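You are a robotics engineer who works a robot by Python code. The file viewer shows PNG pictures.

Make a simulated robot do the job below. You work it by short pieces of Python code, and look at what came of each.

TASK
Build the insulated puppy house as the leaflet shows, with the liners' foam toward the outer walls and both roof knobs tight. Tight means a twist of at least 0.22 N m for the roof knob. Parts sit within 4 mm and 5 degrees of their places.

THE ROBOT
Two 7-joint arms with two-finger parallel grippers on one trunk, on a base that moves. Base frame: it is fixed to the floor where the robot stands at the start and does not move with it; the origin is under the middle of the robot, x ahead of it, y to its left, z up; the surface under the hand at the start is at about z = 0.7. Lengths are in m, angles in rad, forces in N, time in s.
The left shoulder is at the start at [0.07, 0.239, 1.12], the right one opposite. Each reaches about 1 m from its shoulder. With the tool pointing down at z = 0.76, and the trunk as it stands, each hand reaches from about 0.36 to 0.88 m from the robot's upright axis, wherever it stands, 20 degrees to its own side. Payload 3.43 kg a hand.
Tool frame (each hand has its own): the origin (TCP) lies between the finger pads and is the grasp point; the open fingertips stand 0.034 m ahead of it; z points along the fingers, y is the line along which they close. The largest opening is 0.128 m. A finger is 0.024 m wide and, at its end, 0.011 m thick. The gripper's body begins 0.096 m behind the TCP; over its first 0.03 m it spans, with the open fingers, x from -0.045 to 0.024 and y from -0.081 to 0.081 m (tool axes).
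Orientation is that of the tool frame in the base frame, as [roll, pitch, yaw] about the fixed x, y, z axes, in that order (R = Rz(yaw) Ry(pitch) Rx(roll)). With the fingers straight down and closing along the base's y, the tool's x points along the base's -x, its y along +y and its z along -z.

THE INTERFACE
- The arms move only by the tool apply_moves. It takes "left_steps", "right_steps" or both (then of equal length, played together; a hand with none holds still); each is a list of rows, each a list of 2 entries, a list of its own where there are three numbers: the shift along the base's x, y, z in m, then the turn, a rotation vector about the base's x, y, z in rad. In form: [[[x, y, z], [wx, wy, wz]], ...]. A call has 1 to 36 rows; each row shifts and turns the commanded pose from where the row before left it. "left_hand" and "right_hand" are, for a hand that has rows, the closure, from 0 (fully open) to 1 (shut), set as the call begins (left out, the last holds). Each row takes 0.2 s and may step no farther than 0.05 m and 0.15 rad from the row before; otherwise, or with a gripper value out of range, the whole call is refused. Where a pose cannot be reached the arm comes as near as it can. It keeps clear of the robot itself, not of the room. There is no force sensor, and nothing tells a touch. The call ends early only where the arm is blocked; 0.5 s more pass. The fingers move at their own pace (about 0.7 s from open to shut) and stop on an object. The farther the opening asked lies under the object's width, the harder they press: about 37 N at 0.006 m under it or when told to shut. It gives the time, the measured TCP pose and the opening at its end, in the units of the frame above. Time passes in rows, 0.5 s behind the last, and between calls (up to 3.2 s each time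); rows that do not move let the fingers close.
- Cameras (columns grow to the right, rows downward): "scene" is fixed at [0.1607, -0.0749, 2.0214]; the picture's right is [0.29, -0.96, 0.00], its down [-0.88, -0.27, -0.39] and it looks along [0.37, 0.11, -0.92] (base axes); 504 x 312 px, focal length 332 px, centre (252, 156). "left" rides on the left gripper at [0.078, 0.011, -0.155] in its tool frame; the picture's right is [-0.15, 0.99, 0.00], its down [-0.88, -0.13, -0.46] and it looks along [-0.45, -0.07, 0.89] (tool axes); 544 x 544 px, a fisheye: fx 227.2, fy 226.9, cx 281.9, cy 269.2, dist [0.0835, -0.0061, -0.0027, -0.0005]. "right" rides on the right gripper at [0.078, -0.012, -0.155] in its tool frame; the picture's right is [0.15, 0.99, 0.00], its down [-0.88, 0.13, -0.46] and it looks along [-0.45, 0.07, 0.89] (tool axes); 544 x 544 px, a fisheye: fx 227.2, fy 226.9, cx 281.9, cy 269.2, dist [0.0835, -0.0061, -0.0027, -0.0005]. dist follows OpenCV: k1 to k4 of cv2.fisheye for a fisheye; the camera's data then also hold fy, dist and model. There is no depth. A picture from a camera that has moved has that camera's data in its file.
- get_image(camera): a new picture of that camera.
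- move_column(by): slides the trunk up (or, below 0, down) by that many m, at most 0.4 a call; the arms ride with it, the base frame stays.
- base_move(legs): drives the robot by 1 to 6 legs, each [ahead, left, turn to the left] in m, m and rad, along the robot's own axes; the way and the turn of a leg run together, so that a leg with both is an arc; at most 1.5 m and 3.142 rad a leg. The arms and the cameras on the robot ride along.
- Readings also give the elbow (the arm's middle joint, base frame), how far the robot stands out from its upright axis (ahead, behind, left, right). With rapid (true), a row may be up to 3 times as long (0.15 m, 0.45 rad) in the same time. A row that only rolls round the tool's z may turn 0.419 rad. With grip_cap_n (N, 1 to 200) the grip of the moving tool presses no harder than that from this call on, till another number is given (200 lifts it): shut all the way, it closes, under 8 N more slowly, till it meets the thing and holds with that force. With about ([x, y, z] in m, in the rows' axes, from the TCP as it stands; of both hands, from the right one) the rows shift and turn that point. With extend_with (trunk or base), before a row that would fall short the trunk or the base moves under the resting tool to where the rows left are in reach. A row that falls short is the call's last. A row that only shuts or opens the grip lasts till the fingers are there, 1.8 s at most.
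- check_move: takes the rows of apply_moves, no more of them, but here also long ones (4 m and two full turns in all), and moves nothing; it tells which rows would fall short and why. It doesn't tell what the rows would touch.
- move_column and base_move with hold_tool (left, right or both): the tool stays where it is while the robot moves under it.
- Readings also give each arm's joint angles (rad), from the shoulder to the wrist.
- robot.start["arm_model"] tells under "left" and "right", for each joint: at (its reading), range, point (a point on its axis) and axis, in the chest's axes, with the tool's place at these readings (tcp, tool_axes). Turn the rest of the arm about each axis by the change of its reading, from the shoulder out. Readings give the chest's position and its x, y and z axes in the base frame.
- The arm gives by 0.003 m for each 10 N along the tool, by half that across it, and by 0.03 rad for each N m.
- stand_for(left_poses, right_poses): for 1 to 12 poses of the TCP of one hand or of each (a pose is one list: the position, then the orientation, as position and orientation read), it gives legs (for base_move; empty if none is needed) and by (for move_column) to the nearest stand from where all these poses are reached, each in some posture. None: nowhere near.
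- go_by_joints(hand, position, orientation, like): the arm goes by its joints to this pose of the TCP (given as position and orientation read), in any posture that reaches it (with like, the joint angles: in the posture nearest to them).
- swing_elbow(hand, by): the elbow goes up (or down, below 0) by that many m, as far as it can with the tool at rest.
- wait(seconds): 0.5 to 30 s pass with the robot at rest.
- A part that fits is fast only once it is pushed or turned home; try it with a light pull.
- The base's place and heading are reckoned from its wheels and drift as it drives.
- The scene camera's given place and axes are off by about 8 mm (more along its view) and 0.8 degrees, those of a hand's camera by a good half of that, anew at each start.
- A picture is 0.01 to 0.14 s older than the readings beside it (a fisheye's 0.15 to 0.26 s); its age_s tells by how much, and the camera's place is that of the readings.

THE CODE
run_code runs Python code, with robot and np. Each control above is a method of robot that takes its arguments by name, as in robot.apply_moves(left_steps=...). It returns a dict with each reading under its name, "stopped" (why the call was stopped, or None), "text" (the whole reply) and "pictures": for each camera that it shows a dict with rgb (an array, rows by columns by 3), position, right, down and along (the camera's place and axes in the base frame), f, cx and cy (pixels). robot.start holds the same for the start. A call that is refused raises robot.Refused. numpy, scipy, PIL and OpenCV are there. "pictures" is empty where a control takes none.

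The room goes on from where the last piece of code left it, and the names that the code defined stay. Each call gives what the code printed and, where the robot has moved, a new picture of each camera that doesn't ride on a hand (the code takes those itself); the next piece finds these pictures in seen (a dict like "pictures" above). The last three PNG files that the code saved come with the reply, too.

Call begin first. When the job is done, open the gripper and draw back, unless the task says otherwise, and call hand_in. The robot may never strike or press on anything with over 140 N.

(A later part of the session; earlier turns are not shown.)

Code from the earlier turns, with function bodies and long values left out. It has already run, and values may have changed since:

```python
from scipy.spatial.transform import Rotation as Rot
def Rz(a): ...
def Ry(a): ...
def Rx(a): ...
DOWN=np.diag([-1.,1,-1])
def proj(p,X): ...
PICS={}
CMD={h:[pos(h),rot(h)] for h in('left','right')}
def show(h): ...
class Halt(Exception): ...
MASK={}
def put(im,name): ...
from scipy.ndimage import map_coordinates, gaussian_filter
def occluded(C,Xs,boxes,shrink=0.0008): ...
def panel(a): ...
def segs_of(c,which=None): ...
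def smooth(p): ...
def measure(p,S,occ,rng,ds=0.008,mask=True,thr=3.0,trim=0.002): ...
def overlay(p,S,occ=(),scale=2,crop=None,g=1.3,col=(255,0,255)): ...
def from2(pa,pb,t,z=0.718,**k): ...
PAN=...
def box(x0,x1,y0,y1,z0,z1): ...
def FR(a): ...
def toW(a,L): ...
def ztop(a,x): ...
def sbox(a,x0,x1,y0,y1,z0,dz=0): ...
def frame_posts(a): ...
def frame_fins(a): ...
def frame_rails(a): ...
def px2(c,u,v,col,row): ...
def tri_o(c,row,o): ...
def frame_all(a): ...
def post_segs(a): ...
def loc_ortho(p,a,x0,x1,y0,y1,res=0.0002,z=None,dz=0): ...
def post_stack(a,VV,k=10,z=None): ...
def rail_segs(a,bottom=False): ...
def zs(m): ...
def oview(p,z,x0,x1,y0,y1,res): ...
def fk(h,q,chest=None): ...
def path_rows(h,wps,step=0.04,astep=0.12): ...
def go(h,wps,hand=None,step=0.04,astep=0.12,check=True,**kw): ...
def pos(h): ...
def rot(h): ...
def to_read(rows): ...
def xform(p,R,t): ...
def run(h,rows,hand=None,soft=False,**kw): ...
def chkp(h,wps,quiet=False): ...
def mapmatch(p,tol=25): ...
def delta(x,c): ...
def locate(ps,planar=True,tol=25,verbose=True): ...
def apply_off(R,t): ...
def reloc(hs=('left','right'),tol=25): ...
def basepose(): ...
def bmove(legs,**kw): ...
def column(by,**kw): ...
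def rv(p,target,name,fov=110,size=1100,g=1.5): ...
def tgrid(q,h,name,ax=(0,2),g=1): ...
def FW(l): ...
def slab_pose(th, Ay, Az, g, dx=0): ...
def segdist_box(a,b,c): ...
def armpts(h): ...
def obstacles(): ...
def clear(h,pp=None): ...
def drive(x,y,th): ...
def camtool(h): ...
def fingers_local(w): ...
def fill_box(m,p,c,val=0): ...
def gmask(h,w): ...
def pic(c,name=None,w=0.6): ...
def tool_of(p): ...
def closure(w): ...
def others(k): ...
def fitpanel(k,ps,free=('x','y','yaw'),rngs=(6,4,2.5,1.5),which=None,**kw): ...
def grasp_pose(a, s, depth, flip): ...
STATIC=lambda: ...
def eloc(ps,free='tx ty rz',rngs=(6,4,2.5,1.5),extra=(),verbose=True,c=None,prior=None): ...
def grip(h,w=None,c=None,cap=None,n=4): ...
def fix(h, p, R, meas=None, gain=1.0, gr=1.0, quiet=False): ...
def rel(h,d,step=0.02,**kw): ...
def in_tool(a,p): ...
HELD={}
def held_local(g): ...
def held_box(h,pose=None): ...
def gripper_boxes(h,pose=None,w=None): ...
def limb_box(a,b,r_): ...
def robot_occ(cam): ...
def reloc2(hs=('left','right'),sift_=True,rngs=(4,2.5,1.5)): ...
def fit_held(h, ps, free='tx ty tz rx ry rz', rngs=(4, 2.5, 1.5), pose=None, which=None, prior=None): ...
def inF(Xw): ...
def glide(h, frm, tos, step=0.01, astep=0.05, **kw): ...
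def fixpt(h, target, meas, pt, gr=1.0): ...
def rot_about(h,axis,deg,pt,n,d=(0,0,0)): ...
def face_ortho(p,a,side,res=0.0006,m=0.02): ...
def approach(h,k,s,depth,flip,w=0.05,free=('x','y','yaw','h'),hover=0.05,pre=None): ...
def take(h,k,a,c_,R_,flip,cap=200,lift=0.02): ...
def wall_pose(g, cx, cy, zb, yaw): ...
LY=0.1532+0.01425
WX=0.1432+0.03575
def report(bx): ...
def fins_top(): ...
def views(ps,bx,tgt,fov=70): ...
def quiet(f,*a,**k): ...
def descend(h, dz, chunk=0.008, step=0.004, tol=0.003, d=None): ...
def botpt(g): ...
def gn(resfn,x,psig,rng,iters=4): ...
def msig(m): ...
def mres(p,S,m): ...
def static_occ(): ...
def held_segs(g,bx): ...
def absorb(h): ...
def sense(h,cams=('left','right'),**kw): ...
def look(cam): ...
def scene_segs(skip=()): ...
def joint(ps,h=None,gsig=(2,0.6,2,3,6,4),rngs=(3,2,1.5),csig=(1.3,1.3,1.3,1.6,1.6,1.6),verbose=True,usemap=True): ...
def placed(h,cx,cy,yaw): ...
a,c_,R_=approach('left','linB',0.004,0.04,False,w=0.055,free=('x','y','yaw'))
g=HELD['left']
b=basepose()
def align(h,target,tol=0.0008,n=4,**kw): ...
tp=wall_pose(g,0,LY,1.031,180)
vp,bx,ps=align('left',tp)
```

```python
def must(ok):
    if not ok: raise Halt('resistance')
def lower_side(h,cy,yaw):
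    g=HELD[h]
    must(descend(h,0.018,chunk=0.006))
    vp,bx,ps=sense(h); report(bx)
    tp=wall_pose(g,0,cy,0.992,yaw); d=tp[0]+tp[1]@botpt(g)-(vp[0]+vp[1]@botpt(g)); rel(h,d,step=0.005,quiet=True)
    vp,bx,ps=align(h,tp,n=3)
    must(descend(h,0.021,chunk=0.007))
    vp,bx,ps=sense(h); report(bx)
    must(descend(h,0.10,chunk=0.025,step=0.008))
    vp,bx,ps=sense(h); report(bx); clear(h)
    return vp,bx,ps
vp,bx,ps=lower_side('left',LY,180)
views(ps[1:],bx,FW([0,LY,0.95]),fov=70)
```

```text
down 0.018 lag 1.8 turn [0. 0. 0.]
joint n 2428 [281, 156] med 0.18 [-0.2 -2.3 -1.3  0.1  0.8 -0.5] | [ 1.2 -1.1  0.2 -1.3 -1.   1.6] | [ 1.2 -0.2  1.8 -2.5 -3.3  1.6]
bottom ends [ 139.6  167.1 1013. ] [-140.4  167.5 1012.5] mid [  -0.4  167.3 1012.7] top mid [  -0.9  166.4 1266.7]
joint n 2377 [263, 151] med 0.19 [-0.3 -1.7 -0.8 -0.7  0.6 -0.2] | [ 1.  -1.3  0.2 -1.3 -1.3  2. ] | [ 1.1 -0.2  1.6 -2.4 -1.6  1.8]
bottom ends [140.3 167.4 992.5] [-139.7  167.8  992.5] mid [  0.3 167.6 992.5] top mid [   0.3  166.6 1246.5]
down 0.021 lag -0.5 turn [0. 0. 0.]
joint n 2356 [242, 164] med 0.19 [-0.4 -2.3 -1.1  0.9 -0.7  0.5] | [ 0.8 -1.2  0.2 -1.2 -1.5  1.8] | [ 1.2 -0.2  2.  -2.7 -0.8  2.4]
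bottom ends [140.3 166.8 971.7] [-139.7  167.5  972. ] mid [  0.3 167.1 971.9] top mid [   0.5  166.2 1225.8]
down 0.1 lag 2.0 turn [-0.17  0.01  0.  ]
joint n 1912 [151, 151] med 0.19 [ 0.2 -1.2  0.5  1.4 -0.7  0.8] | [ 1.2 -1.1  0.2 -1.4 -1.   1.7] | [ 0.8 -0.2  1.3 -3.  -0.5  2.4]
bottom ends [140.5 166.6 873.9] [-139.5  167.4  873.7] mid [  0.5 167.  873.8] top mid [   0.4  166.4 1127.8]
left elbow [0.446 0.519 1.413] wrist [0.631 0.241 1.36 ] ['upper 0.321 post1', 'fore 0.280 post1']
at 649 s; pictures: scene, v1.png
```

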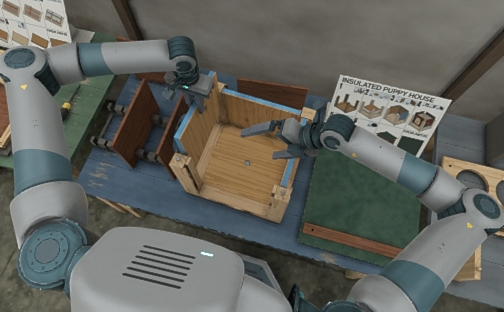

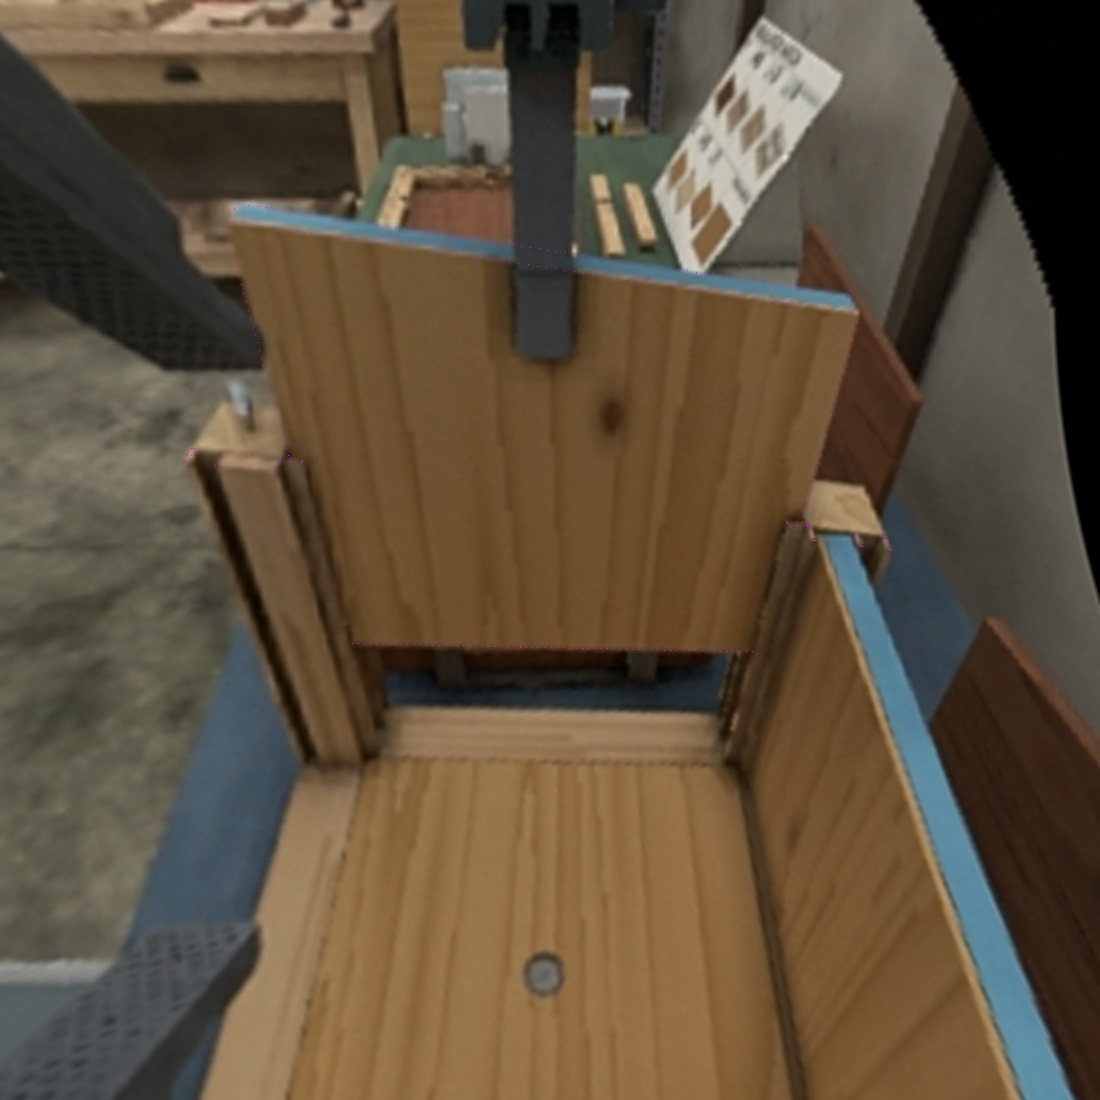

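```python
must(descend('left',0.112,chunk=0.028,step=0.008))
vp,bx,ps=sense('left'); e1,e2=report(bx); zb=(e1[2]+e2[2])/2
assert zb<0.766
descend('left',zb-0.7485,chunk=0.006,step=0.003)
vp,bx,ps=sense('left'); report(bx)
grip('left',w=0.026,n=3); grip('left',w=0.045,n=2)
placed('left',0,LY,180)
rel('left',[0,0,0.12])
ps=joint([pic('left'),pic('right',w=0)])
views(ps,panel(PAN['linB']),FW([0,LY,0.95]),fov=80)
```

```text
down 0.112 lag -0.8 turn [-0.11  0.12  0.  ]
joint n 1711 [58, 154] med 0.18 [-1.  -0.8 -0.7 -0.3  0.   0. ] | [ 1.2 -1.5  0.2 -0.8 -1.1  2.2] | [ 0.4 -0.   0.5 -3.8 -1.8  1.8]
bottom ends [140.1 167.1 761.7] [-139.9  167.7  761.3] mid [  0.1 167.4 761.5] top mid [  -0.2  167.1 1015.5]
down 0.013016170957690476 lag 0.6 turn [0. 0. 0.]
joint n 1600 [55, 143] med 0.2 [ 0.  -1.5 -0.2 -0.3 -0.9 -0.5] | [ 1.2 -2.2  0.3 -0.3 -1.3  2.4] | [ 0.5  0.1  0.8 -3.9 -0.3  0.5]
bottom ends [139.4 167.3 749.3] [-140.6  167.5  749.5] mid [ -0.6 167.4 749.4] top mid [  -0.4  166.9 1003.4]
grip 0.0255
grip 0.0446
left pos [0.63   0.2418 1.1161] err mm [-2.8 -1.9  0.5] deg [ 0.07 -0.08 -0.09] grip 0.0446 q [1.47, 0.78, -1.64, 1.84, 1.46, -1.45, 1.03]
joint n 1712 [163, 159] med 0.18 [-1.3 -1.9 -0.9  0.3  0.6 -0.3] | [ 1.3 -1.9  0.2 -0.4 -0.9  2.3]
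at 662 s; pictures: scene, v1.png, v2.png
```

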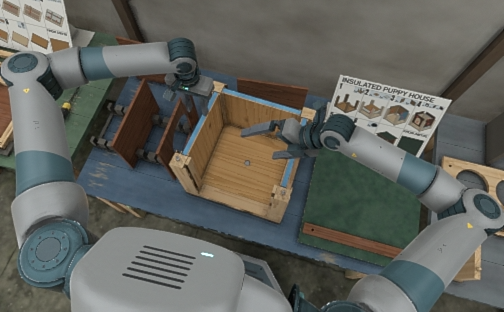

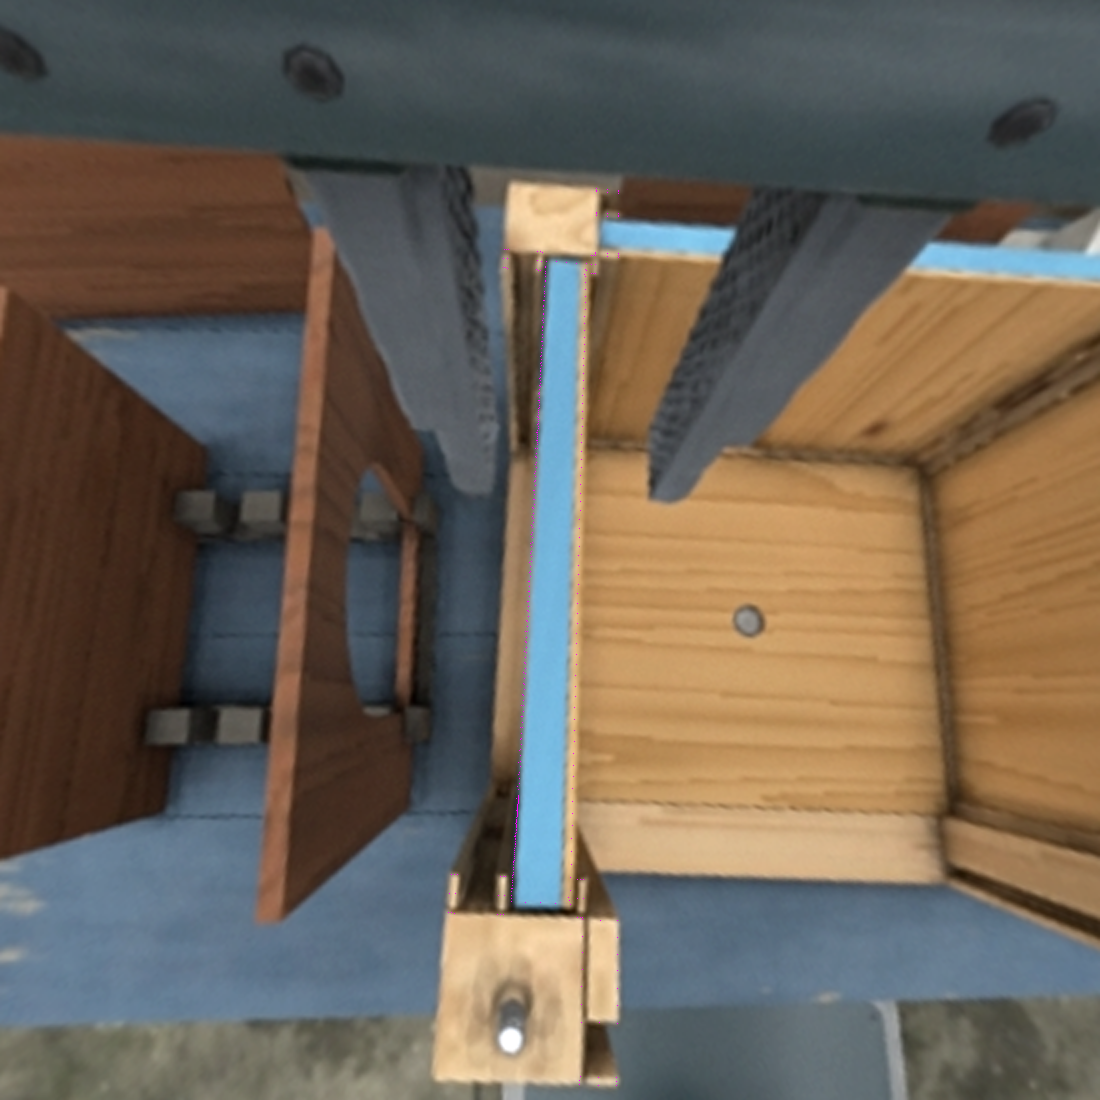

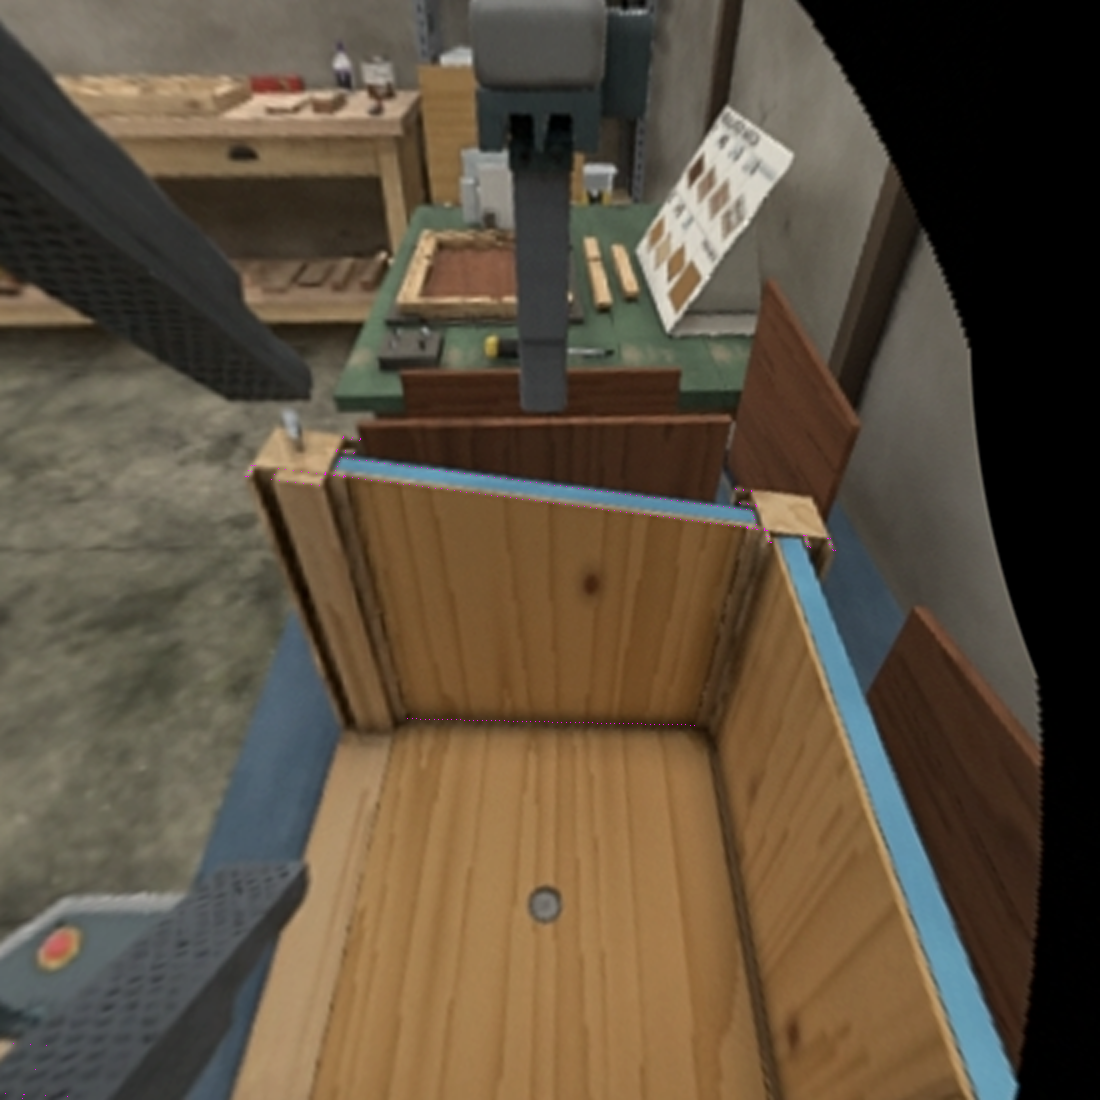

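```python
go('right',[([0.6,-0.15,1.22],Rx(10)@Rz(-180)@DOWN),([0.66,-0.25,1.25],Rz(-180)@DOWN)])
a,c_,R_=approach('left','door',0.0,0.04,True,w=0.045,free=('x','y','yaw'))
```

```text
right pos [ 0.6591 -0.2517  1.2516] err mm [-0.9 -1.7  1.6] deg [0.21 0.4  0.15] grip 0.1278 q [1.61, 0.77, -1.49, 1.75, -1.52, 1.68, 0.98]
left pos [0.6293 0.3456 1.077 ] err mm [-2.  -2.1  0.1] deg [ 0.09 -0.11  0.11] grip 0.0446 q [1.38, 0.95, -1.63, 1.78, 1.41, -1.38, 0.86]
left elbow [0.385 0.572 1.379] wrist [0.628 0.345 1.313] ['upper 0.325 post1', 'fore 0.246 post1']
n 380 med 0.17 tx=0.0590(0.1468) ty=2.8807(0.0774) rz=-1.7998(0.4437)
n 287 med 0.15 x=0.6315(0.0007) y=0.3475(0.0001) yaw=0.6434(0.0354)
in tool [-0.1  4.4 85.2]
left pos [0.6305 0.3474 1.0376] err mm [-1.1 -1.9 -0.1] deg [ 0.08 -0.26  0.08] grip 0.0446 q [1.32, 0.94, -1.64, 1.74, 1.37, -1.33, 0.84]
n 228 med 0.2 x=0.6390(0.0029) y=0.3463(0.0001) yaw=0.6501(0.0574)
in tool [-8.3  0.1 46.4] [[-1.0, -0.0015, -0.0031], [-0.0015, 1.0, -0.0016], [0.0031, -0.0016, -1.0]]
left pos [0.6386 0.3469 0.9871] err mm [-1.3 -2.6  1.8] deg [-0.14 -0.21  0.11] grip 0.0446 q [1.24, 0.89, -1.65, 1.64, 1.33, -1.25, 0.81]
n 219 med 0.14 x=0.6381(0.0020) y=0.3461(0.0001) yaw=0.6020(0.0503)
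in tool [ 0.3  0.4 -5.7] [[-1.0, -0.0012, 0.0017], [-0.0012, 1.0, -0.0007], [-0.0017, -0.0007, -1.0]]
at 672 s; pictures: scene, v1.png
```

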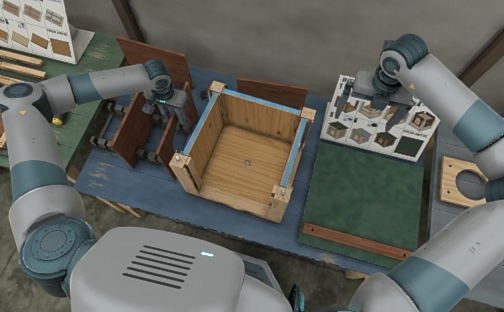

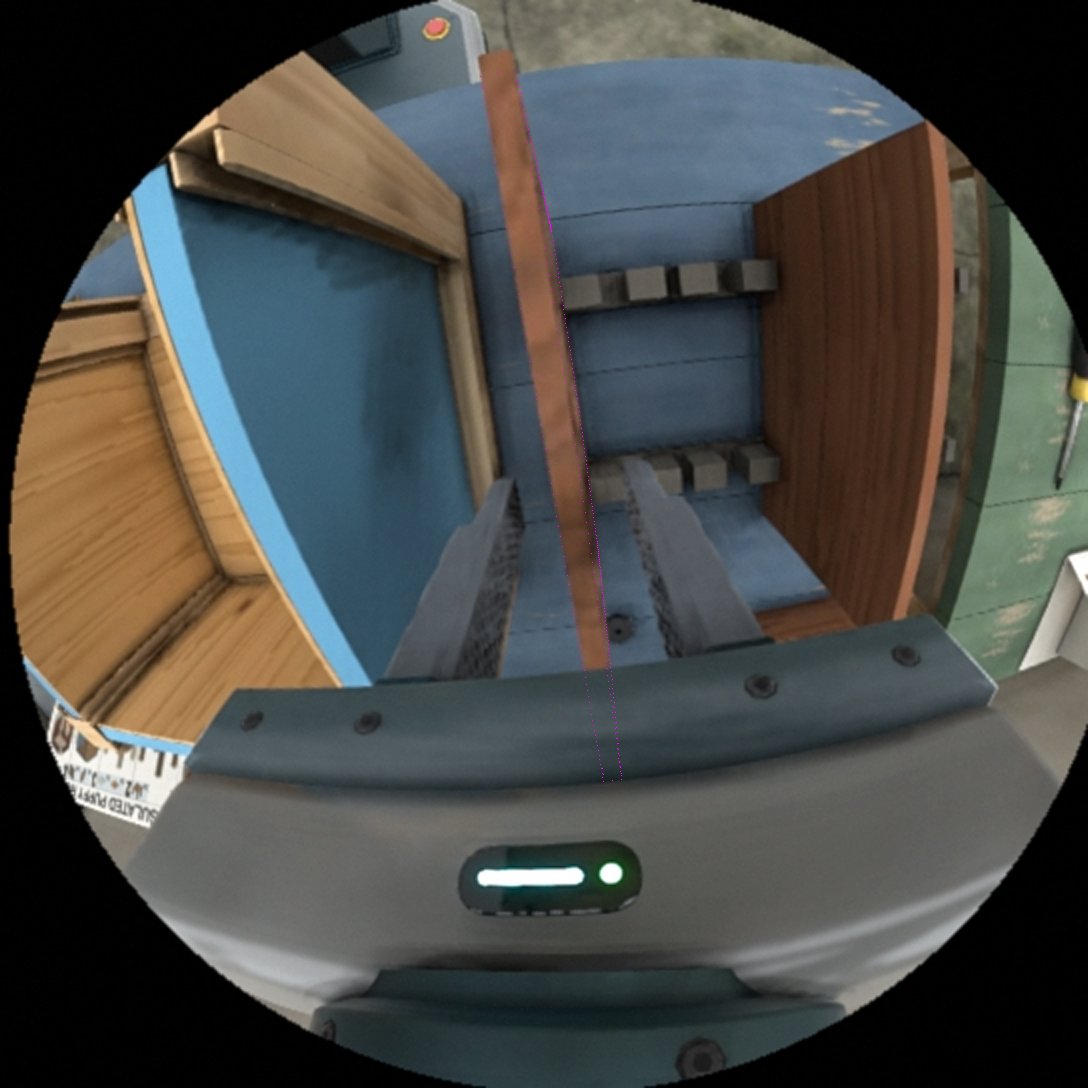

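```python
import inspect
def measure(p,S,occ,rng,ds=0.008,mask=True,thr=3.0,trim=0.002):
    idx=[];ts=[]
    for k,(a,b) in enumerate(S):
        L=np.linalg.norm(b-a); n=max(5,int(L/ds)); t=(np.arange(n)+.5)/n; t=trim/L+t*(1-2*trim/L) if L>2.5*trim else t; idx+=[k]*n; ts+=list(t)
    idx=np.array(idx); ts=np.array(ts); Xs=S[idx,0]+(S[idx,1]-S[idx,0])*ts[:,None]; d=S[idx,1]-S[idx,0]; d/=np.linalg.norm(d,axis=1,keepdims=True)
    uv=proj(p,Xs); H,W=p['rgb'].shape[:2]
    ok=(uv[:,0]>4)&(uv[:,0]<W-5)&(uv[:,1]>4)&(uv[:,1]<H-5)&(((Xs-p['position'])@p['along'])>0)
    if mask and 'hand' in p:
        mk=p.get('mask',MASK[p['hand']]); ok&=mk[np.clip(uv[:,1],0,H-1).astype(int),np.clip(uv[:,0],0,W-1).astype(int)]>0
    ok&=~occluded(p['position'],Xs,occ,0.0004)
    tg=proj(p,Xs+d*1e-4)-uv; tl=np.linalg.norm(tg,axis=1); ok&=tl>1e-4*60
    idx,ts,uv,tg=idx[ok],ts[ok],uv[ok],tg[ok]/tl[ok,None]
    if len(idx)==0: return None
    nr=np.stack([-tg[:,1],tg[:,0]],1); o=np.arange(-rng-0.75,rng+0.76,0.25); sm=smooth(p); prof=0
    for s_ in(-1,0,1):
        G=uv[:,None]+nr[:,None]*o[None,:,None]+tg[:,None]*s_
        prof=prof+np.stack([map_coordinates(sm[...,c],[G[...,1],G[...,0]],order=1,mode='nearest') for c in range(3)],-1)/3
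    g=np.linalg.norm(prof[:,4:]-prof[:,:-4],axis=-1); o=o[2:-2]
    pk=(g[:,1:-1]>=g[:,:-2])&(g[:,1:-1]>g[:,2:]); sc=np.where(pk,np.sqrt(g[:,1:-1])*np.exp(-0.5*(o[1:-1]/(rng*0.8))**2),0); j=sc.argmax(1)+1; ar=np.arange(len(j))
    good=(sc.max(1)>0)&(g[ar,j]>thr); den=g[ar,j-1]-2*g[ar,j]+g[ar,j+1]; off=o[j]+0.25*0.5*(g[ar,j-1]-g[ar,j+1])/np.where(np.abs(den)>1e-6,den,-1)
    return dict(idx=idx[good],t=ts[good],uv=(uv+nr*off[:,None])[good],n=nr[good],g=g[ar,j][good])
def fitpanel(k,ps,free=('x','y','yaw'),rngs=(3,2,1.5),which=None,sig=None):
    oc=others(k); a0=PAN[k]; sc=np.array([0.1 if f in('yaw','lean','tip') else 0.001 for f in free]); x=np.zeros(len(free)); psig=np.array(sig or [3.]*len(free),float)
    mk=lambda x:{**a0,**{f:a0[f]+v*s_ for f,v,s_ in zip(free,x,sc)}}
    for rng in rngs:
        a=mk(x); ms=[(p,measure(p,segs_of(panel(a),which),[panel(a)]+oc,rng,0.005)) for p in ps]; ms=[(p,m) for p,m in ms if m and len(m['idx'])]
        x,Cv,r=gn(lambda x:(np.concatenate([mres(p,segs_of(panel(mk(x)),which),m) for p,m in ms]),np.concatenate([msig(m) for p,m in ms])),x,psig,rng)
    print(k,'n',len(r),'med',np.median(np.abs(r)).round(2),dict(zip(free,x.round(1).tolist())),'sd',np.sqrt(np.diag(Cv)).round(1)); return mk(x)
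rel('left',[-0.007,0,0],step=0.005)
p=pic('left'); a=fitpanel('door',[p]); c_,R_=in_tool(a,p); print((c_*1000).round(1))
take('left','door',a,c_,R_,True); g=HELD['left']
```

```text
left pos [0.6322 0.348  0.9861] err mm [-0.8 -1.5  0.8] deg [-0.14 -0.33  0.11] grip 0.0446 q [1.23, 0.9, -1.65, 1.67, 1.32, -1.25, 0.82]
door n 222 med 0.2 {'x': 0.2, 'y': 0.4, 'yaw': 1.8} sd [0.1 0.1 0.5]
[ 0.2  0.6 -5.1]
grip 0.0175
grip 0.0098
left pos [0.6311 0.3479 1.0084] err mm [-1.9 -2.1  3.1] deg [-0.2  -0.1   0.11] grip 0.0098 q [1.26, 0.92, -1.63, 1.7, 1.34, -1.29, 0.82]
{'R': array([[ 1.   , -0.   , -0.001],
       [ 0.   ,  1.   , -0.   ],
       [ 0.001,  0.   ,  1.   ]]), 'c': array([0.0001, 0.    , 0.1342]), 't': 0.009820447631682418, 'L': 0.2785999656211888, 'w': 0.3, 'dh': 0, 'name': 'door'}
at 678 s; pictures: scene, v1.png
```

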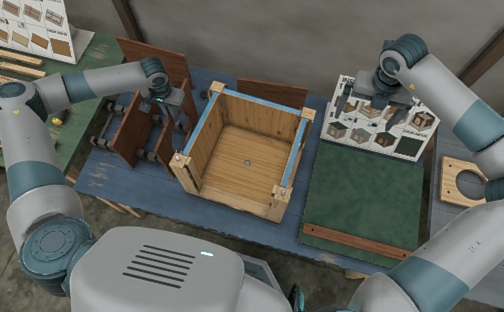

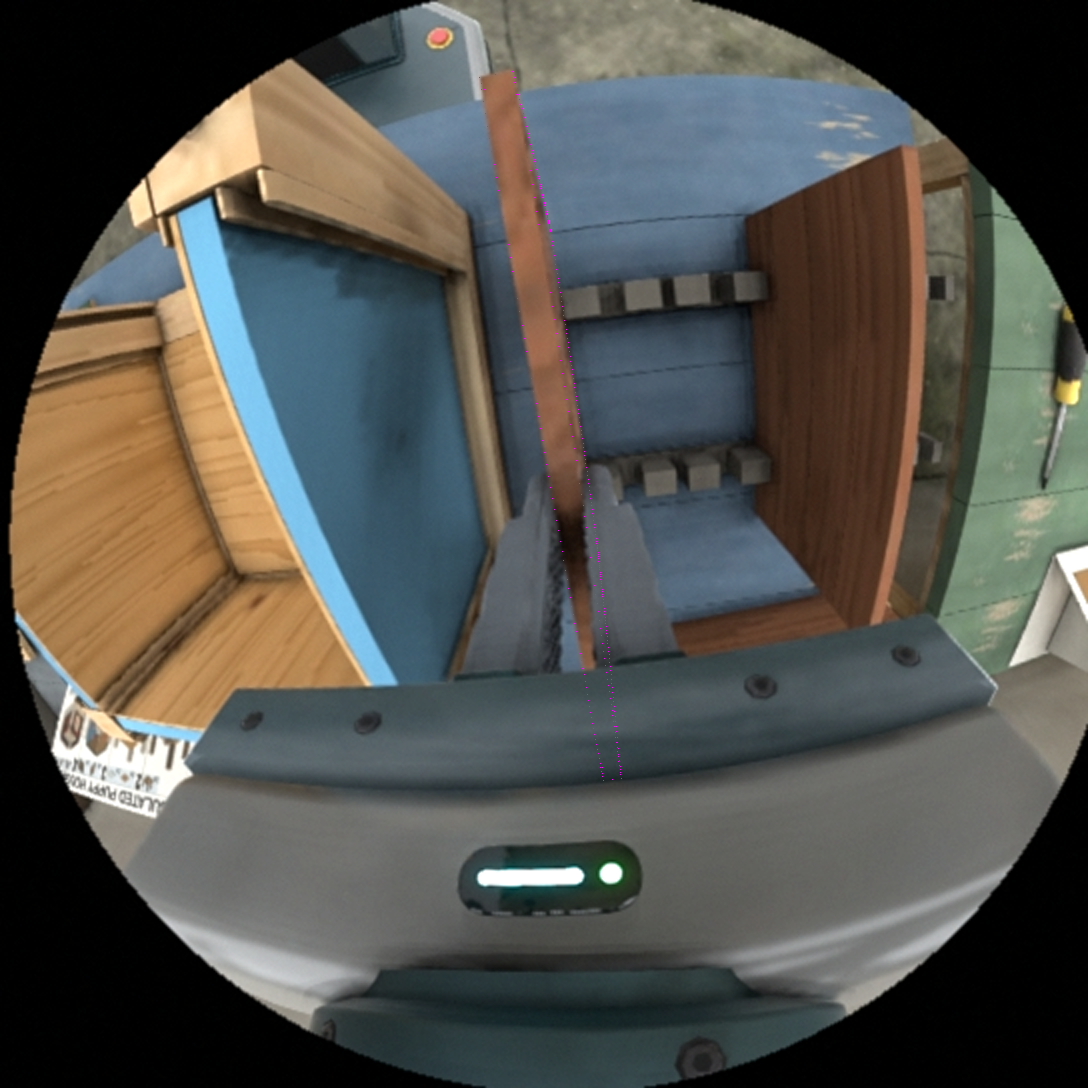

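```python
go('left',[(CMD['left'][0]+[0,0,0.05],None)],step=0.01)
go('left',[([0.632,0.348,1.372],None),([0.56,0.2,1.372],Rz(-46)@DOWN),wall_pose(g,-WX,0,1.098,90)],step=0.025,astep=0.07); clear('left')
go('left',[wall_pose(g,-WX,0,1.055,90)],step=0.01)
go('right',[([0.68,-0.1,1.2],Rz(-180)@DOWN),([0.64,0.03,1.14],Ry(22)@Rz(-180)@DOWN)]); clear('right')
vp,bx,ps=sense('left'); report(bx); views(ps[1:],bx,FW([-WX,0,1.05]),fov=80)
```

```text
left pos [0.6327 0.3473 1.0561] err mm [-0.2 -2.8  0.8] deg [-0.2  -0.1   0.11] grip 0.0098 q [1.32, 0.94, -1.59, 1.75, 1.38, -1.37, 0.83]
left pos [0.4463 0.0788 1.3737] err mm [-1.6 -1.2  2.2] deg [-0.06  0.03 -0.01] grip 0.0098 q [1.87, 0.48, -1.32, 2.22, 2.02, -1.7, 0.18]
left elbow [0.493 0.408 1.551] wrist [0.446 0.079 1.61 ] ['upper 0.368 post1', 'fore 0.451 post1']
left pos [0.4468 0.0782 1.3296] err mm [-1.1 -1.8  1.1] deg [-0.06  0.03  0.1 ] grip 0.0098 q [1.8, 0.48, -1.37, 2.27, 1.92, -1.67, 0.21]
right pos [0.6394 0.0316 1.1421] err mm [-0.6  1.6  2.1] deg [-0.19  0.35  0.11] grip 0.1278 q [1.44, 0.1, -1.52, 1.2, -1.37, 1.74, 1.11]
right elbow [ 0.544 -0.251  1.37 ] wrist [0.728 0.032 1.361] ['upper 0.278 post0', 'fore 0.286 post0']
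joint n 1531 [304, 86] med 0.16 [-0.5  1.6 -0.4 -0.3 -2.2 -2.3] | [ 0.4  0.4  0.2 -0.3  1.7 -1.4] | [ 0.6 -0.1  0.4  3.9 -1.3 -0.3]
bottom ends [-182.4 -149.9 1056.2] [-182.1  150.1 1055.3] mid [-182.3    0.1 1055.8] top mid [-180.9    0.9 1334.4]
at 693 s; pictures: scene, v1.png
```

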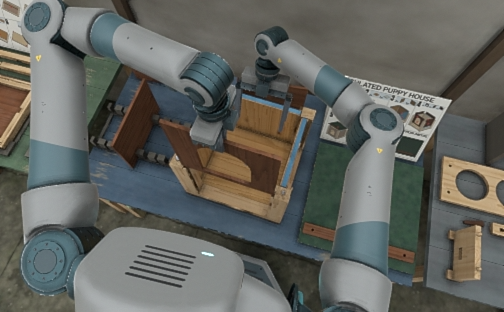

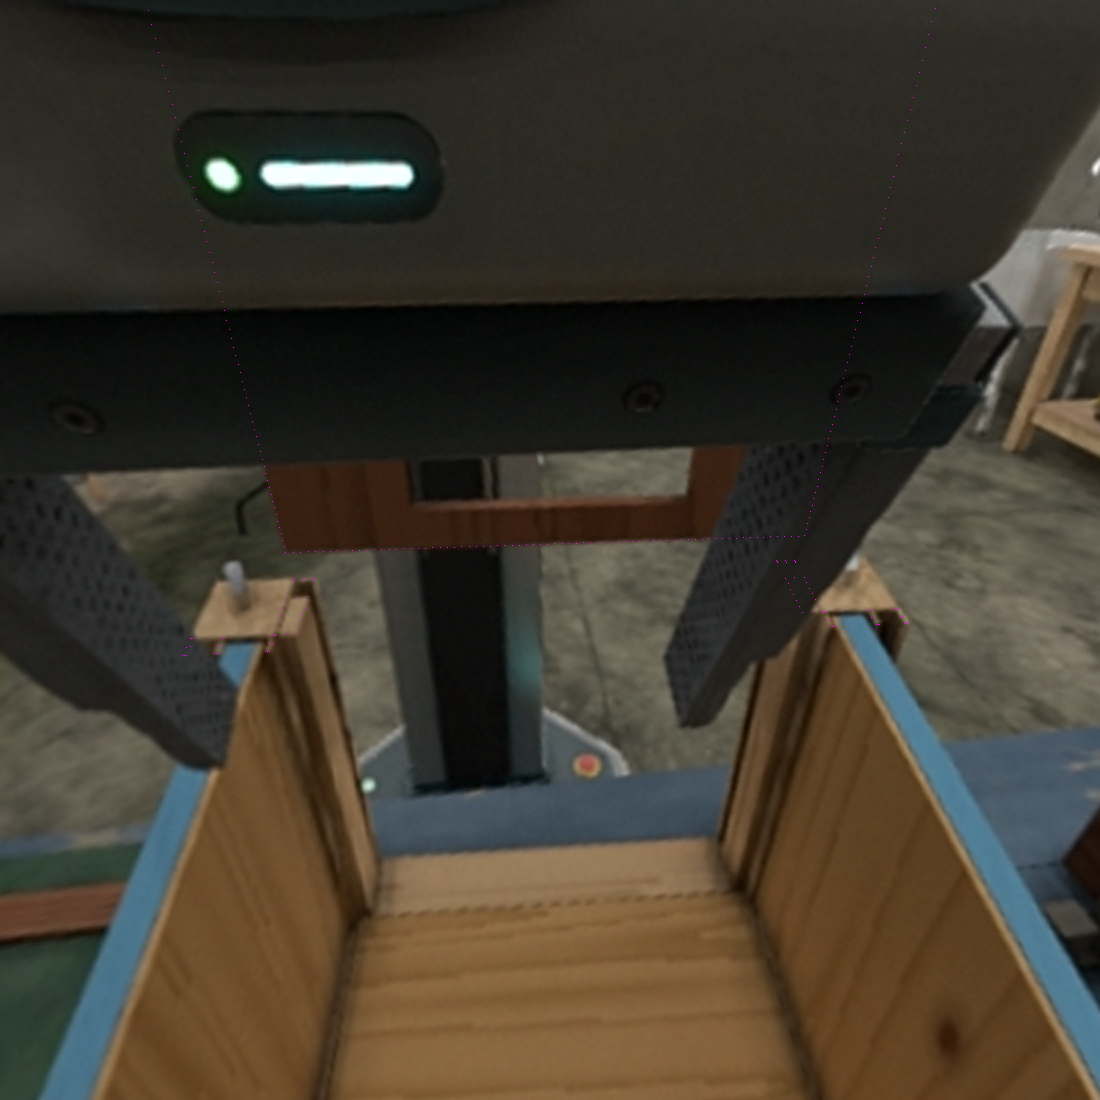

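```python
tp=wall_pose(g,-WX,0,1.037,90); glide('left',vp,[tp],step=0.005)
vp,bx,ps=align('left',tp)
must(descend('left',0.021,chunk=0.005))
vp,bx,ps=sense('left'); report(bx)
must(descend('left',0.10,chunk=0.025,step=0.008))
vp,bx,ps=sense('left'); report(bx); clear('left')
views(ps[1:],bx,FW([-WX,0,0.95]),fov=80)
```

```text
left pos [0.4478 0.0764 1.3114] err mm [-2.1 -2.6  1.6] deg [-0.22  0.03 -0.07] grip 0.0098 q [1.77, 0.48, -1.39, 2.29, 1.87, -1.66, 0.22]
joint n 1566 [308, 98] med 0.15 [-1.6  1.1 -0.7 -0.4 -1.  -1.6] | [ 0.5  0.9  0.2 -0.6  1.5 -1.1] | [ 0.6 -0.1  0.3  4.  -2.4 -0.3]
bottom ends [-178.4 -152.  1038.1] [-178.1  148.  1037.4] mid [-178.2   -2.  1037.7] top mid [-178.6   -1.4 1316.3]
fixpt [-0.6  2.1 -0.7] [0. 0. 0.]
joint n 1516 [299, 80] med 0.16 [-1.9  1.6 -0.9 -0.8 -1.6 -0.4] | [ 0.4  0.8  0.2 -0.6  1.4 -1.2] | [ 0.7 -0.1  0.4  3.7 -2.8 -0.3]
bottom ends [-179.5 -150.3 1036.8] [-179.2  149.7 1036. ] mid [-179.4   -0.3 1036.4] top mid [-179.8    0.5 1315. ]
down 0.021 lag -0.2 turn [0. 0. 0.]
joint n 1537 [304, 87] med 0.16 [-1.   1.7 -1.1 -0.6 -1.5 -2.4] | [ 0.5  0.9  0.2 -0.6  1.5 -1.2] | [ 0.6 -0.1  0.3  3.6 -2.  -0.3]
bottom ends [-179.2 -149.7 1015.9] [-178.9  150.3 1015.3] mid [-179.1    0.3 1015.6] top mid [-179.5    0.9 1294.2]
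down 0.1 lag -0.8 turn [0. 0. 0.]
joint n 1497 [312, 87] med 0.16 [-1.7  2.7 -0.9 -1.  -0.8 -1.8] | [ 0.3  0.8  0.2 -0.6  1.4 -1.2] | [ 0.4 -0.1  0.2  3.  -1.7  0.2]
bottom ends [-179.7 -149.3  916.4] [-179.1  150.7  915.8] mid [-179.4    0.7  916.1] top mid [-179.9    1.2 1194.7]
left elbow [0.511 0.409 1.423] wrist [0.445 0.077 1.425] ['upper 0.300 post1', 'fore 0.311 post1']
at 708 s; pictures: scene, v1.png
```

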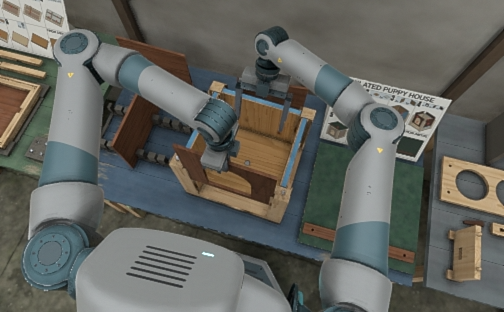

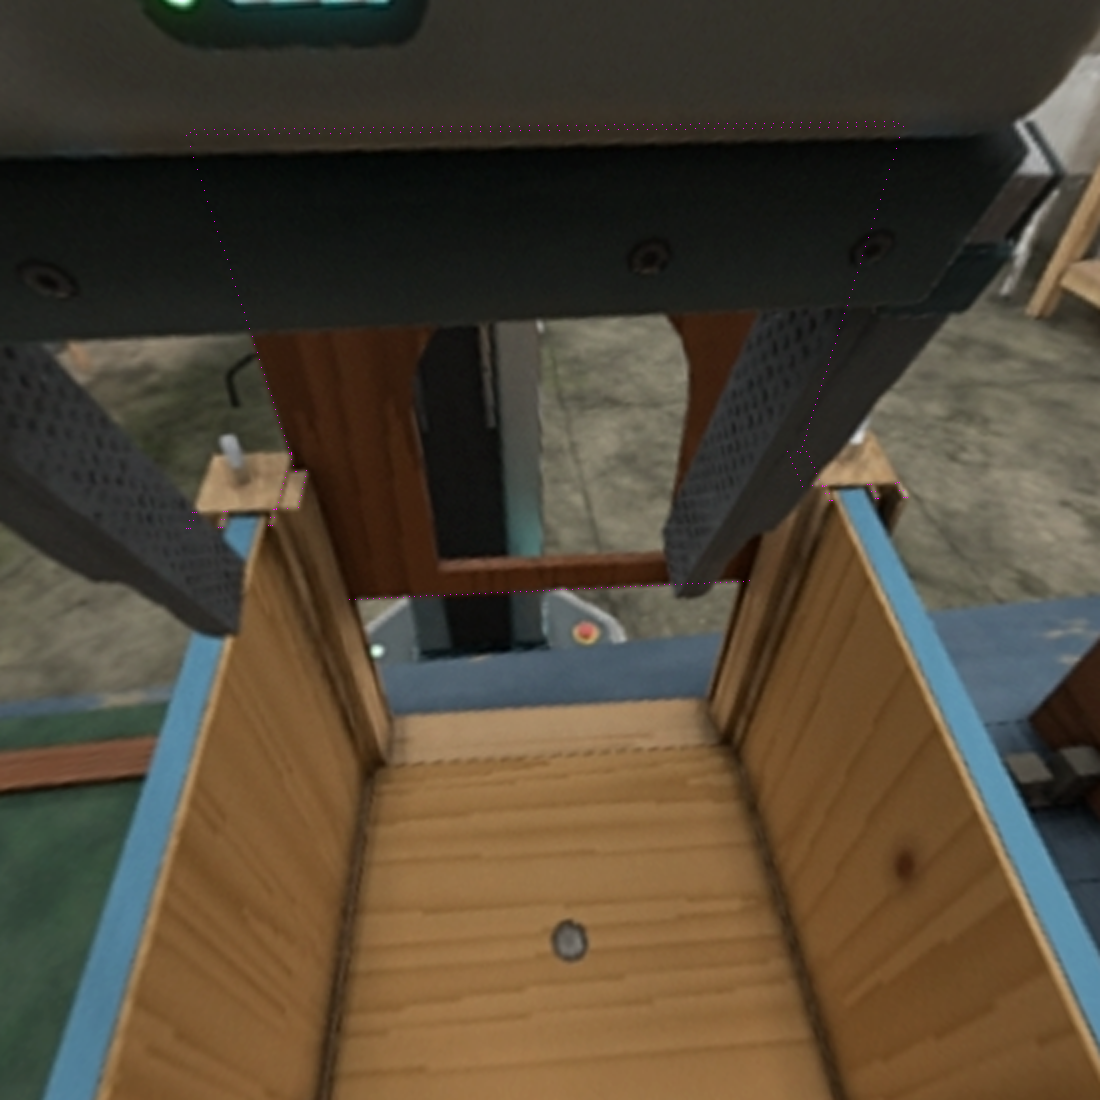

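```python
must(descend('left',0.156,chunk=0.026,step=0.008))
vp,bx,ps=sense('left'); e1,e2=report(bx); zb=(e1[2]+e2[2])/2
assert zb<0.766
descend('left',zb-0.7485,chunk=0.006,step=0.003)
vp,bx,ps=sense('left'); report(bx)
grip('left',w=0.016,n=3); grip('left',w=0.04,n=2)
placed('left',-WX,0,90)
rel('left',[0,0,0.13])
ps=joint([pic('left'),pic('right',w=0)])
views(ps,panel(PAN['door']),FW([-WX,0,0.98]),fov=85)
```

```text
down 0.156 lag 1.0 turn [-0.01 -0.11  0.11]
joint n 1351 [299, 75] med 0.18 [-0.4  3.5 -2.5 -1.1 -1.  -1.3] | [ 0.5  1.   0.3 -0.7  1.9 -1.2] | [ 0.3  0.3 -1.8 -2.9  1.3 -2.1]
bottom ends [-176.8 -149.1  763.1] [-177.1  150.9  763.1] mid [-176.9    0.9  763.1] top mid [-179.     0.9 1041.7]
down 0.014587867581219216 lag 1.8 turn [0.12 0.11 0.  ]
joint n 1294 [285, 69] med 0.17 [-1.1  3.2 -2.  -0.1  0.4 -2. ] | [ 0.5  0.8  0.3 -0.5  1.9 -1.5] | [-0.8  0.3 -1.7 -5.4  1.6 -2.1]
bottom ends [-176.6 -149.5  749.5] [-176.7  150.5  749.8] mid [-176.6    0.5  749.6] top mid [-179.2    0.2 1028.2]
grip 0.0159
grip 0.0398
left pos [0.4464 0.0789 1.1511] err mm [-2.8 -2.2  3.7] deg [-0.28  0.09 -0.07] grip 0.0398 q [1.5, 0.49, -1.62, 2.34, 1.46, -1.56, 0.24]
joint n 1018 [265, 59] med 0.15 [-1.   2.1 -1.  -0.2  0.5 -1.5] | [ 0.6  0.8  0.2 -0.3  1.8 -1.2]
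at 723 s; pictures: scene, v1.png, v2.png
```

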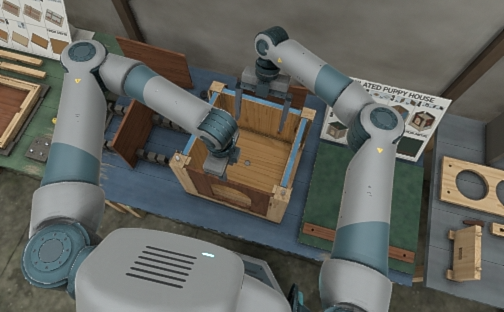

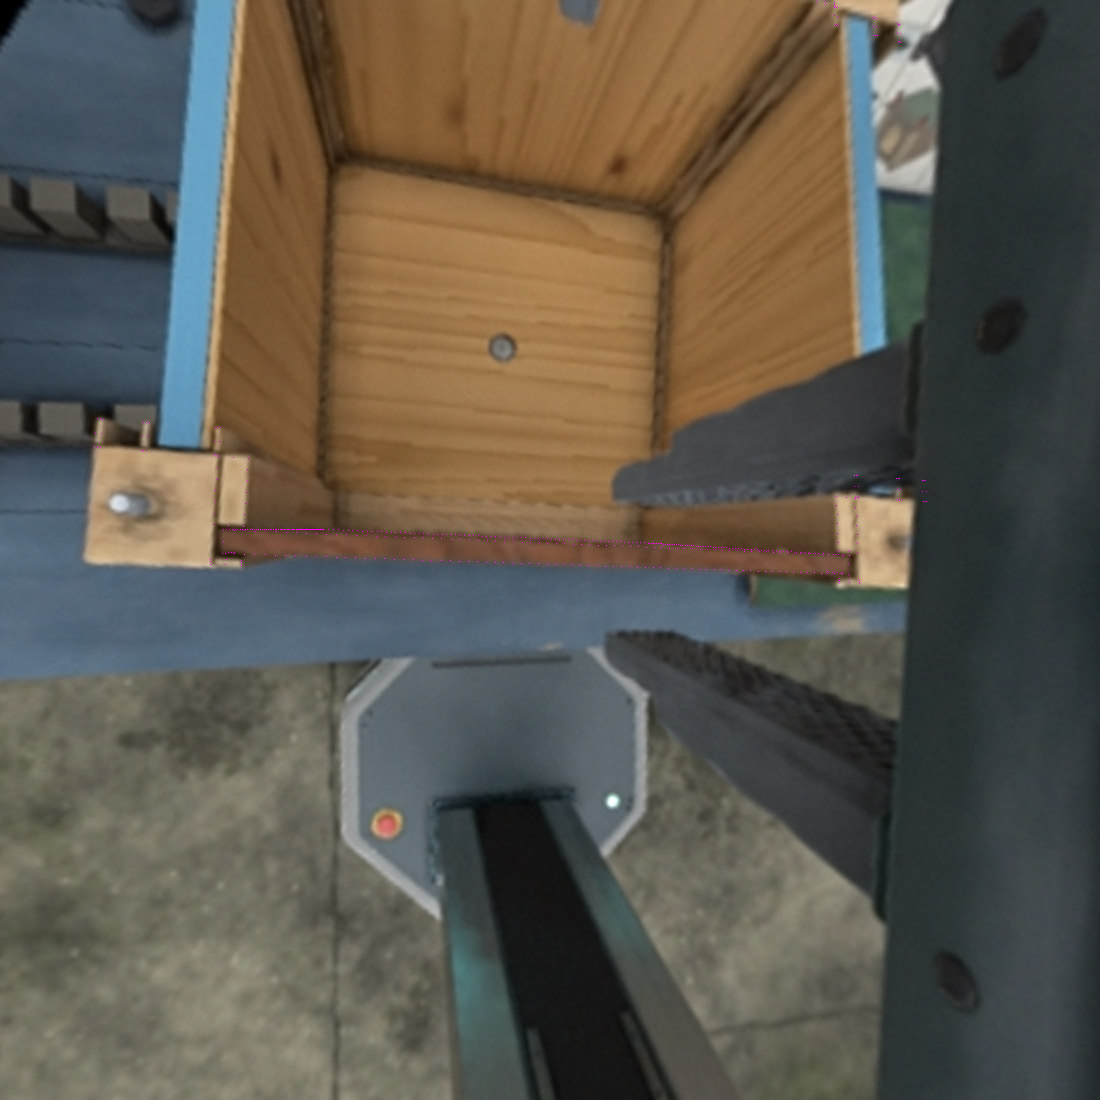

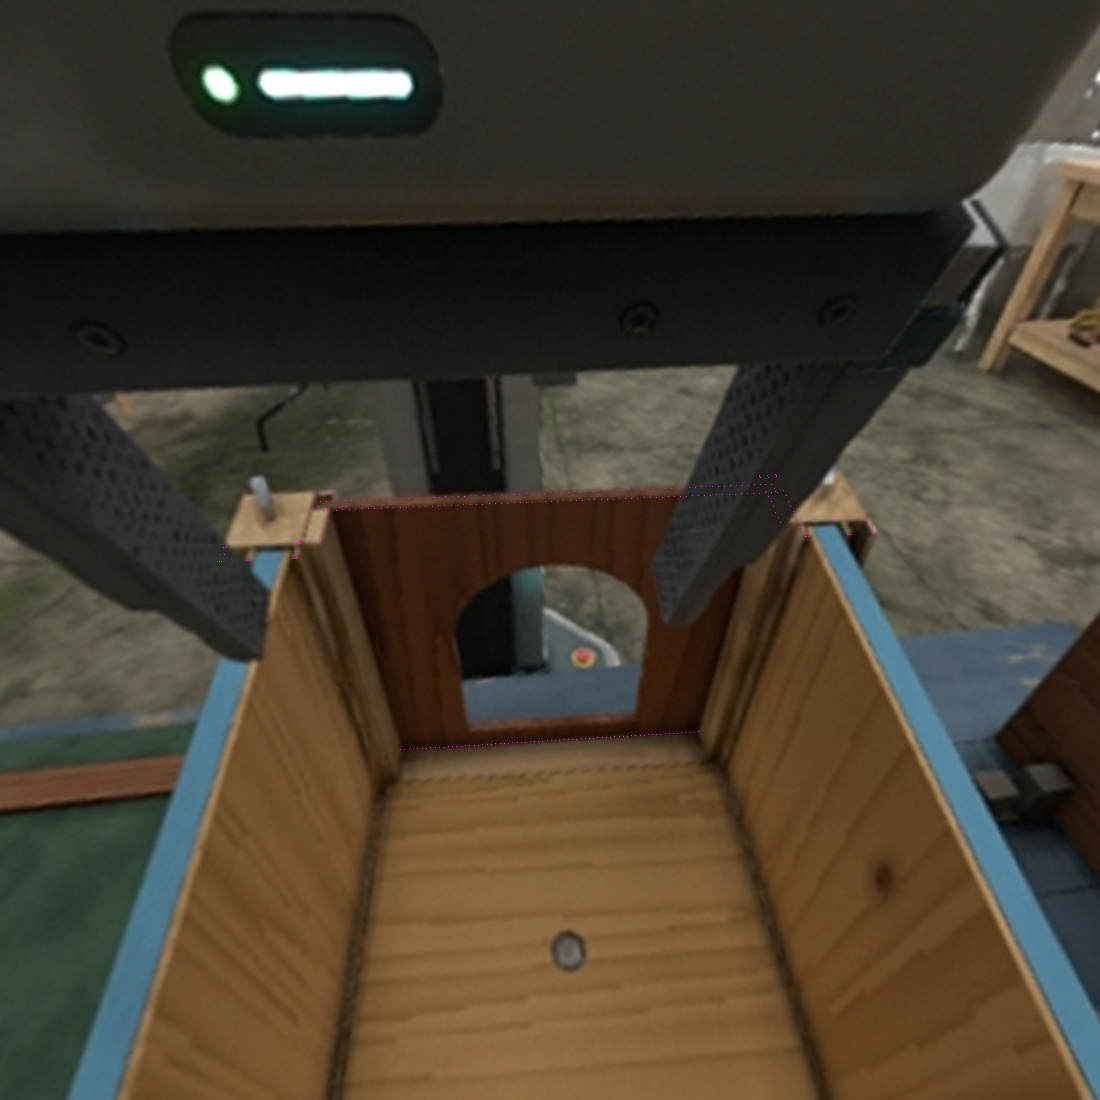

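```python
go('right',[([0.66,-0.1,1.22],Rz(-180)@DOWN),([0.58,-0.3,1.25],Rz(-100)@DOWN),([0.55,-0.32,1.25],Rz(-20)@DOWN)])
go('left',[([0.5,0.3,1.2],Rz(-45)@DOWN),([0.52,0.48,1.18],DOWN)])
drive(0.15,0.05,0)
def reloc3(hs=('left','right')):
    ps=[pic(h,w=0.6 if i==0 else 0) for i,h in enumerate(hs)]
    R,t=locate(ps,tol=25); apply_off(R,t); ps=[xform(p,R,t) for p in ps]
    return joint(ps)
ps=reloc3()
def approach(h,k,s,depth,flip,w=0.05,hover=0.05,pre=None):
    gp,gR=grasp_pose(PAN[k],s,depth,flip); up=-gR[:,2]
    go(h,(pre or [])+[(gp+up*(depth+0.12),gR),(gp+up*(depth+hover),gR)],hand=closure(w)); clear(h)
    for hh in (depth+0.012,0,None):
        p=pic(h); a=fitpanel(k,[p],rngs=(4,2.5,1.5)); c_,R_=in_tool(a,p); print('in tool',(c_*1000).round(1),(Rot.from_matrix(R_@(np.diag([-1.,1,-1]) if flip else np.diag([1.,-1,-1]))).as_rotvec()*1000).round(1))
        if hh is None: break
        gp,gR=grasp_pose(a,s,depth,flip); glide(h,tool_of(p),[(gp+up*hh,gR)],step=0.012)
    put(overlay(p,segs_of(panel(a)),[panel(a)]),'v1')
    return a,c_,R_
a,c_,R_=approach('left','side1',0.0,0.016,True,w=0.04)
```

```text
right pos [ 0.5511 -0.3206  1.2515] err mm [ 1.1 -0.6  1.5] deg [ 0.3  -0.29  0.17] grip 0.1278 q [1.53, 1.05, -1.37, 2.11, -1.5, 1.72, -1.73]
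left pos [0.5169 0.4778 1.1828] err mm [-3.1 -2.2  2.8] deg [-0.09 -0.11  0.17] grip 0.0398 q [1.48, 1.38, -1.5, 2.02, 1.54, -1.55, 0.64]
base [0.1538 0.0563 0.0035] stands out [0.558, 0.299, 0.728, 0.67]
locate: n 490 inl 430 med 0.35 delta mm/mrad [-0.6  1.4  0.   0.   0.  -1.6]
joint n 1890 [195, 276] med 0.2 [ 0.4  0.4 -2.2  0.7  1.2  0.9] | [ 0.2 -0.  -1.4 -1.   0.1 -0.7]
left pos [0.6311 0.5358 1.0256] err mm [ 1.6  0.2 -1. ] deg [-0.15  0.11 -0.02] grip 0.0398 q [1.22, 1.3, -1.64, 1.9, 1.34, -1.22, 0.66]
left elbow [0.36  0.7   1.383] wrist [0.63  0.536 1.262] ['upper 0.336 post1', 'fore 0.269 side1']
side1 n 250 med 0.28 {'x': 1.6, 'y': -0.3, 'yaw': -1.1} sd [0.1 0.1 0.5]
in tool [ 1.6  1.3 83. ] [-2.4  1.5 -0.7]
left pos [0.6311 0.5373 0.9887] err mm [ 3.2  0.6 -0.9] deg [ 0.18  0.03 -0.06] grip 0.0398 q [1.2, 1.27, -1.67, 1.87, 1.31, -1.17, 0.66]
side1 n 223 med 0.31 {'x': 1.2, 'y': 0.0, 'yaw': -0.3} sd [0.1 0.1 0.5]
in tool [-0.2 -0.7 47.2] [ 3.9 -2.4 -0.5]
left pos [0.6313 0.5363 0.959 ] err mm [ 3.3  0.1 -1.4] deg [-0.18  0.17 -0.09] grip 0.0398 q [1.14, 1.25, -1.68, 1.82, 1.29, -1.11, 0.66]
side1 n 222 med 0.2 {'x': 0.7, 'y': 0.7, 'yaw': -0.8} sd [0.1 0.1 0.5]
in tool [ 0.7  0.6 17. ] [-2.7 -2.9 -0.6]
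at 742 s; pictures: scene, v1.png
```

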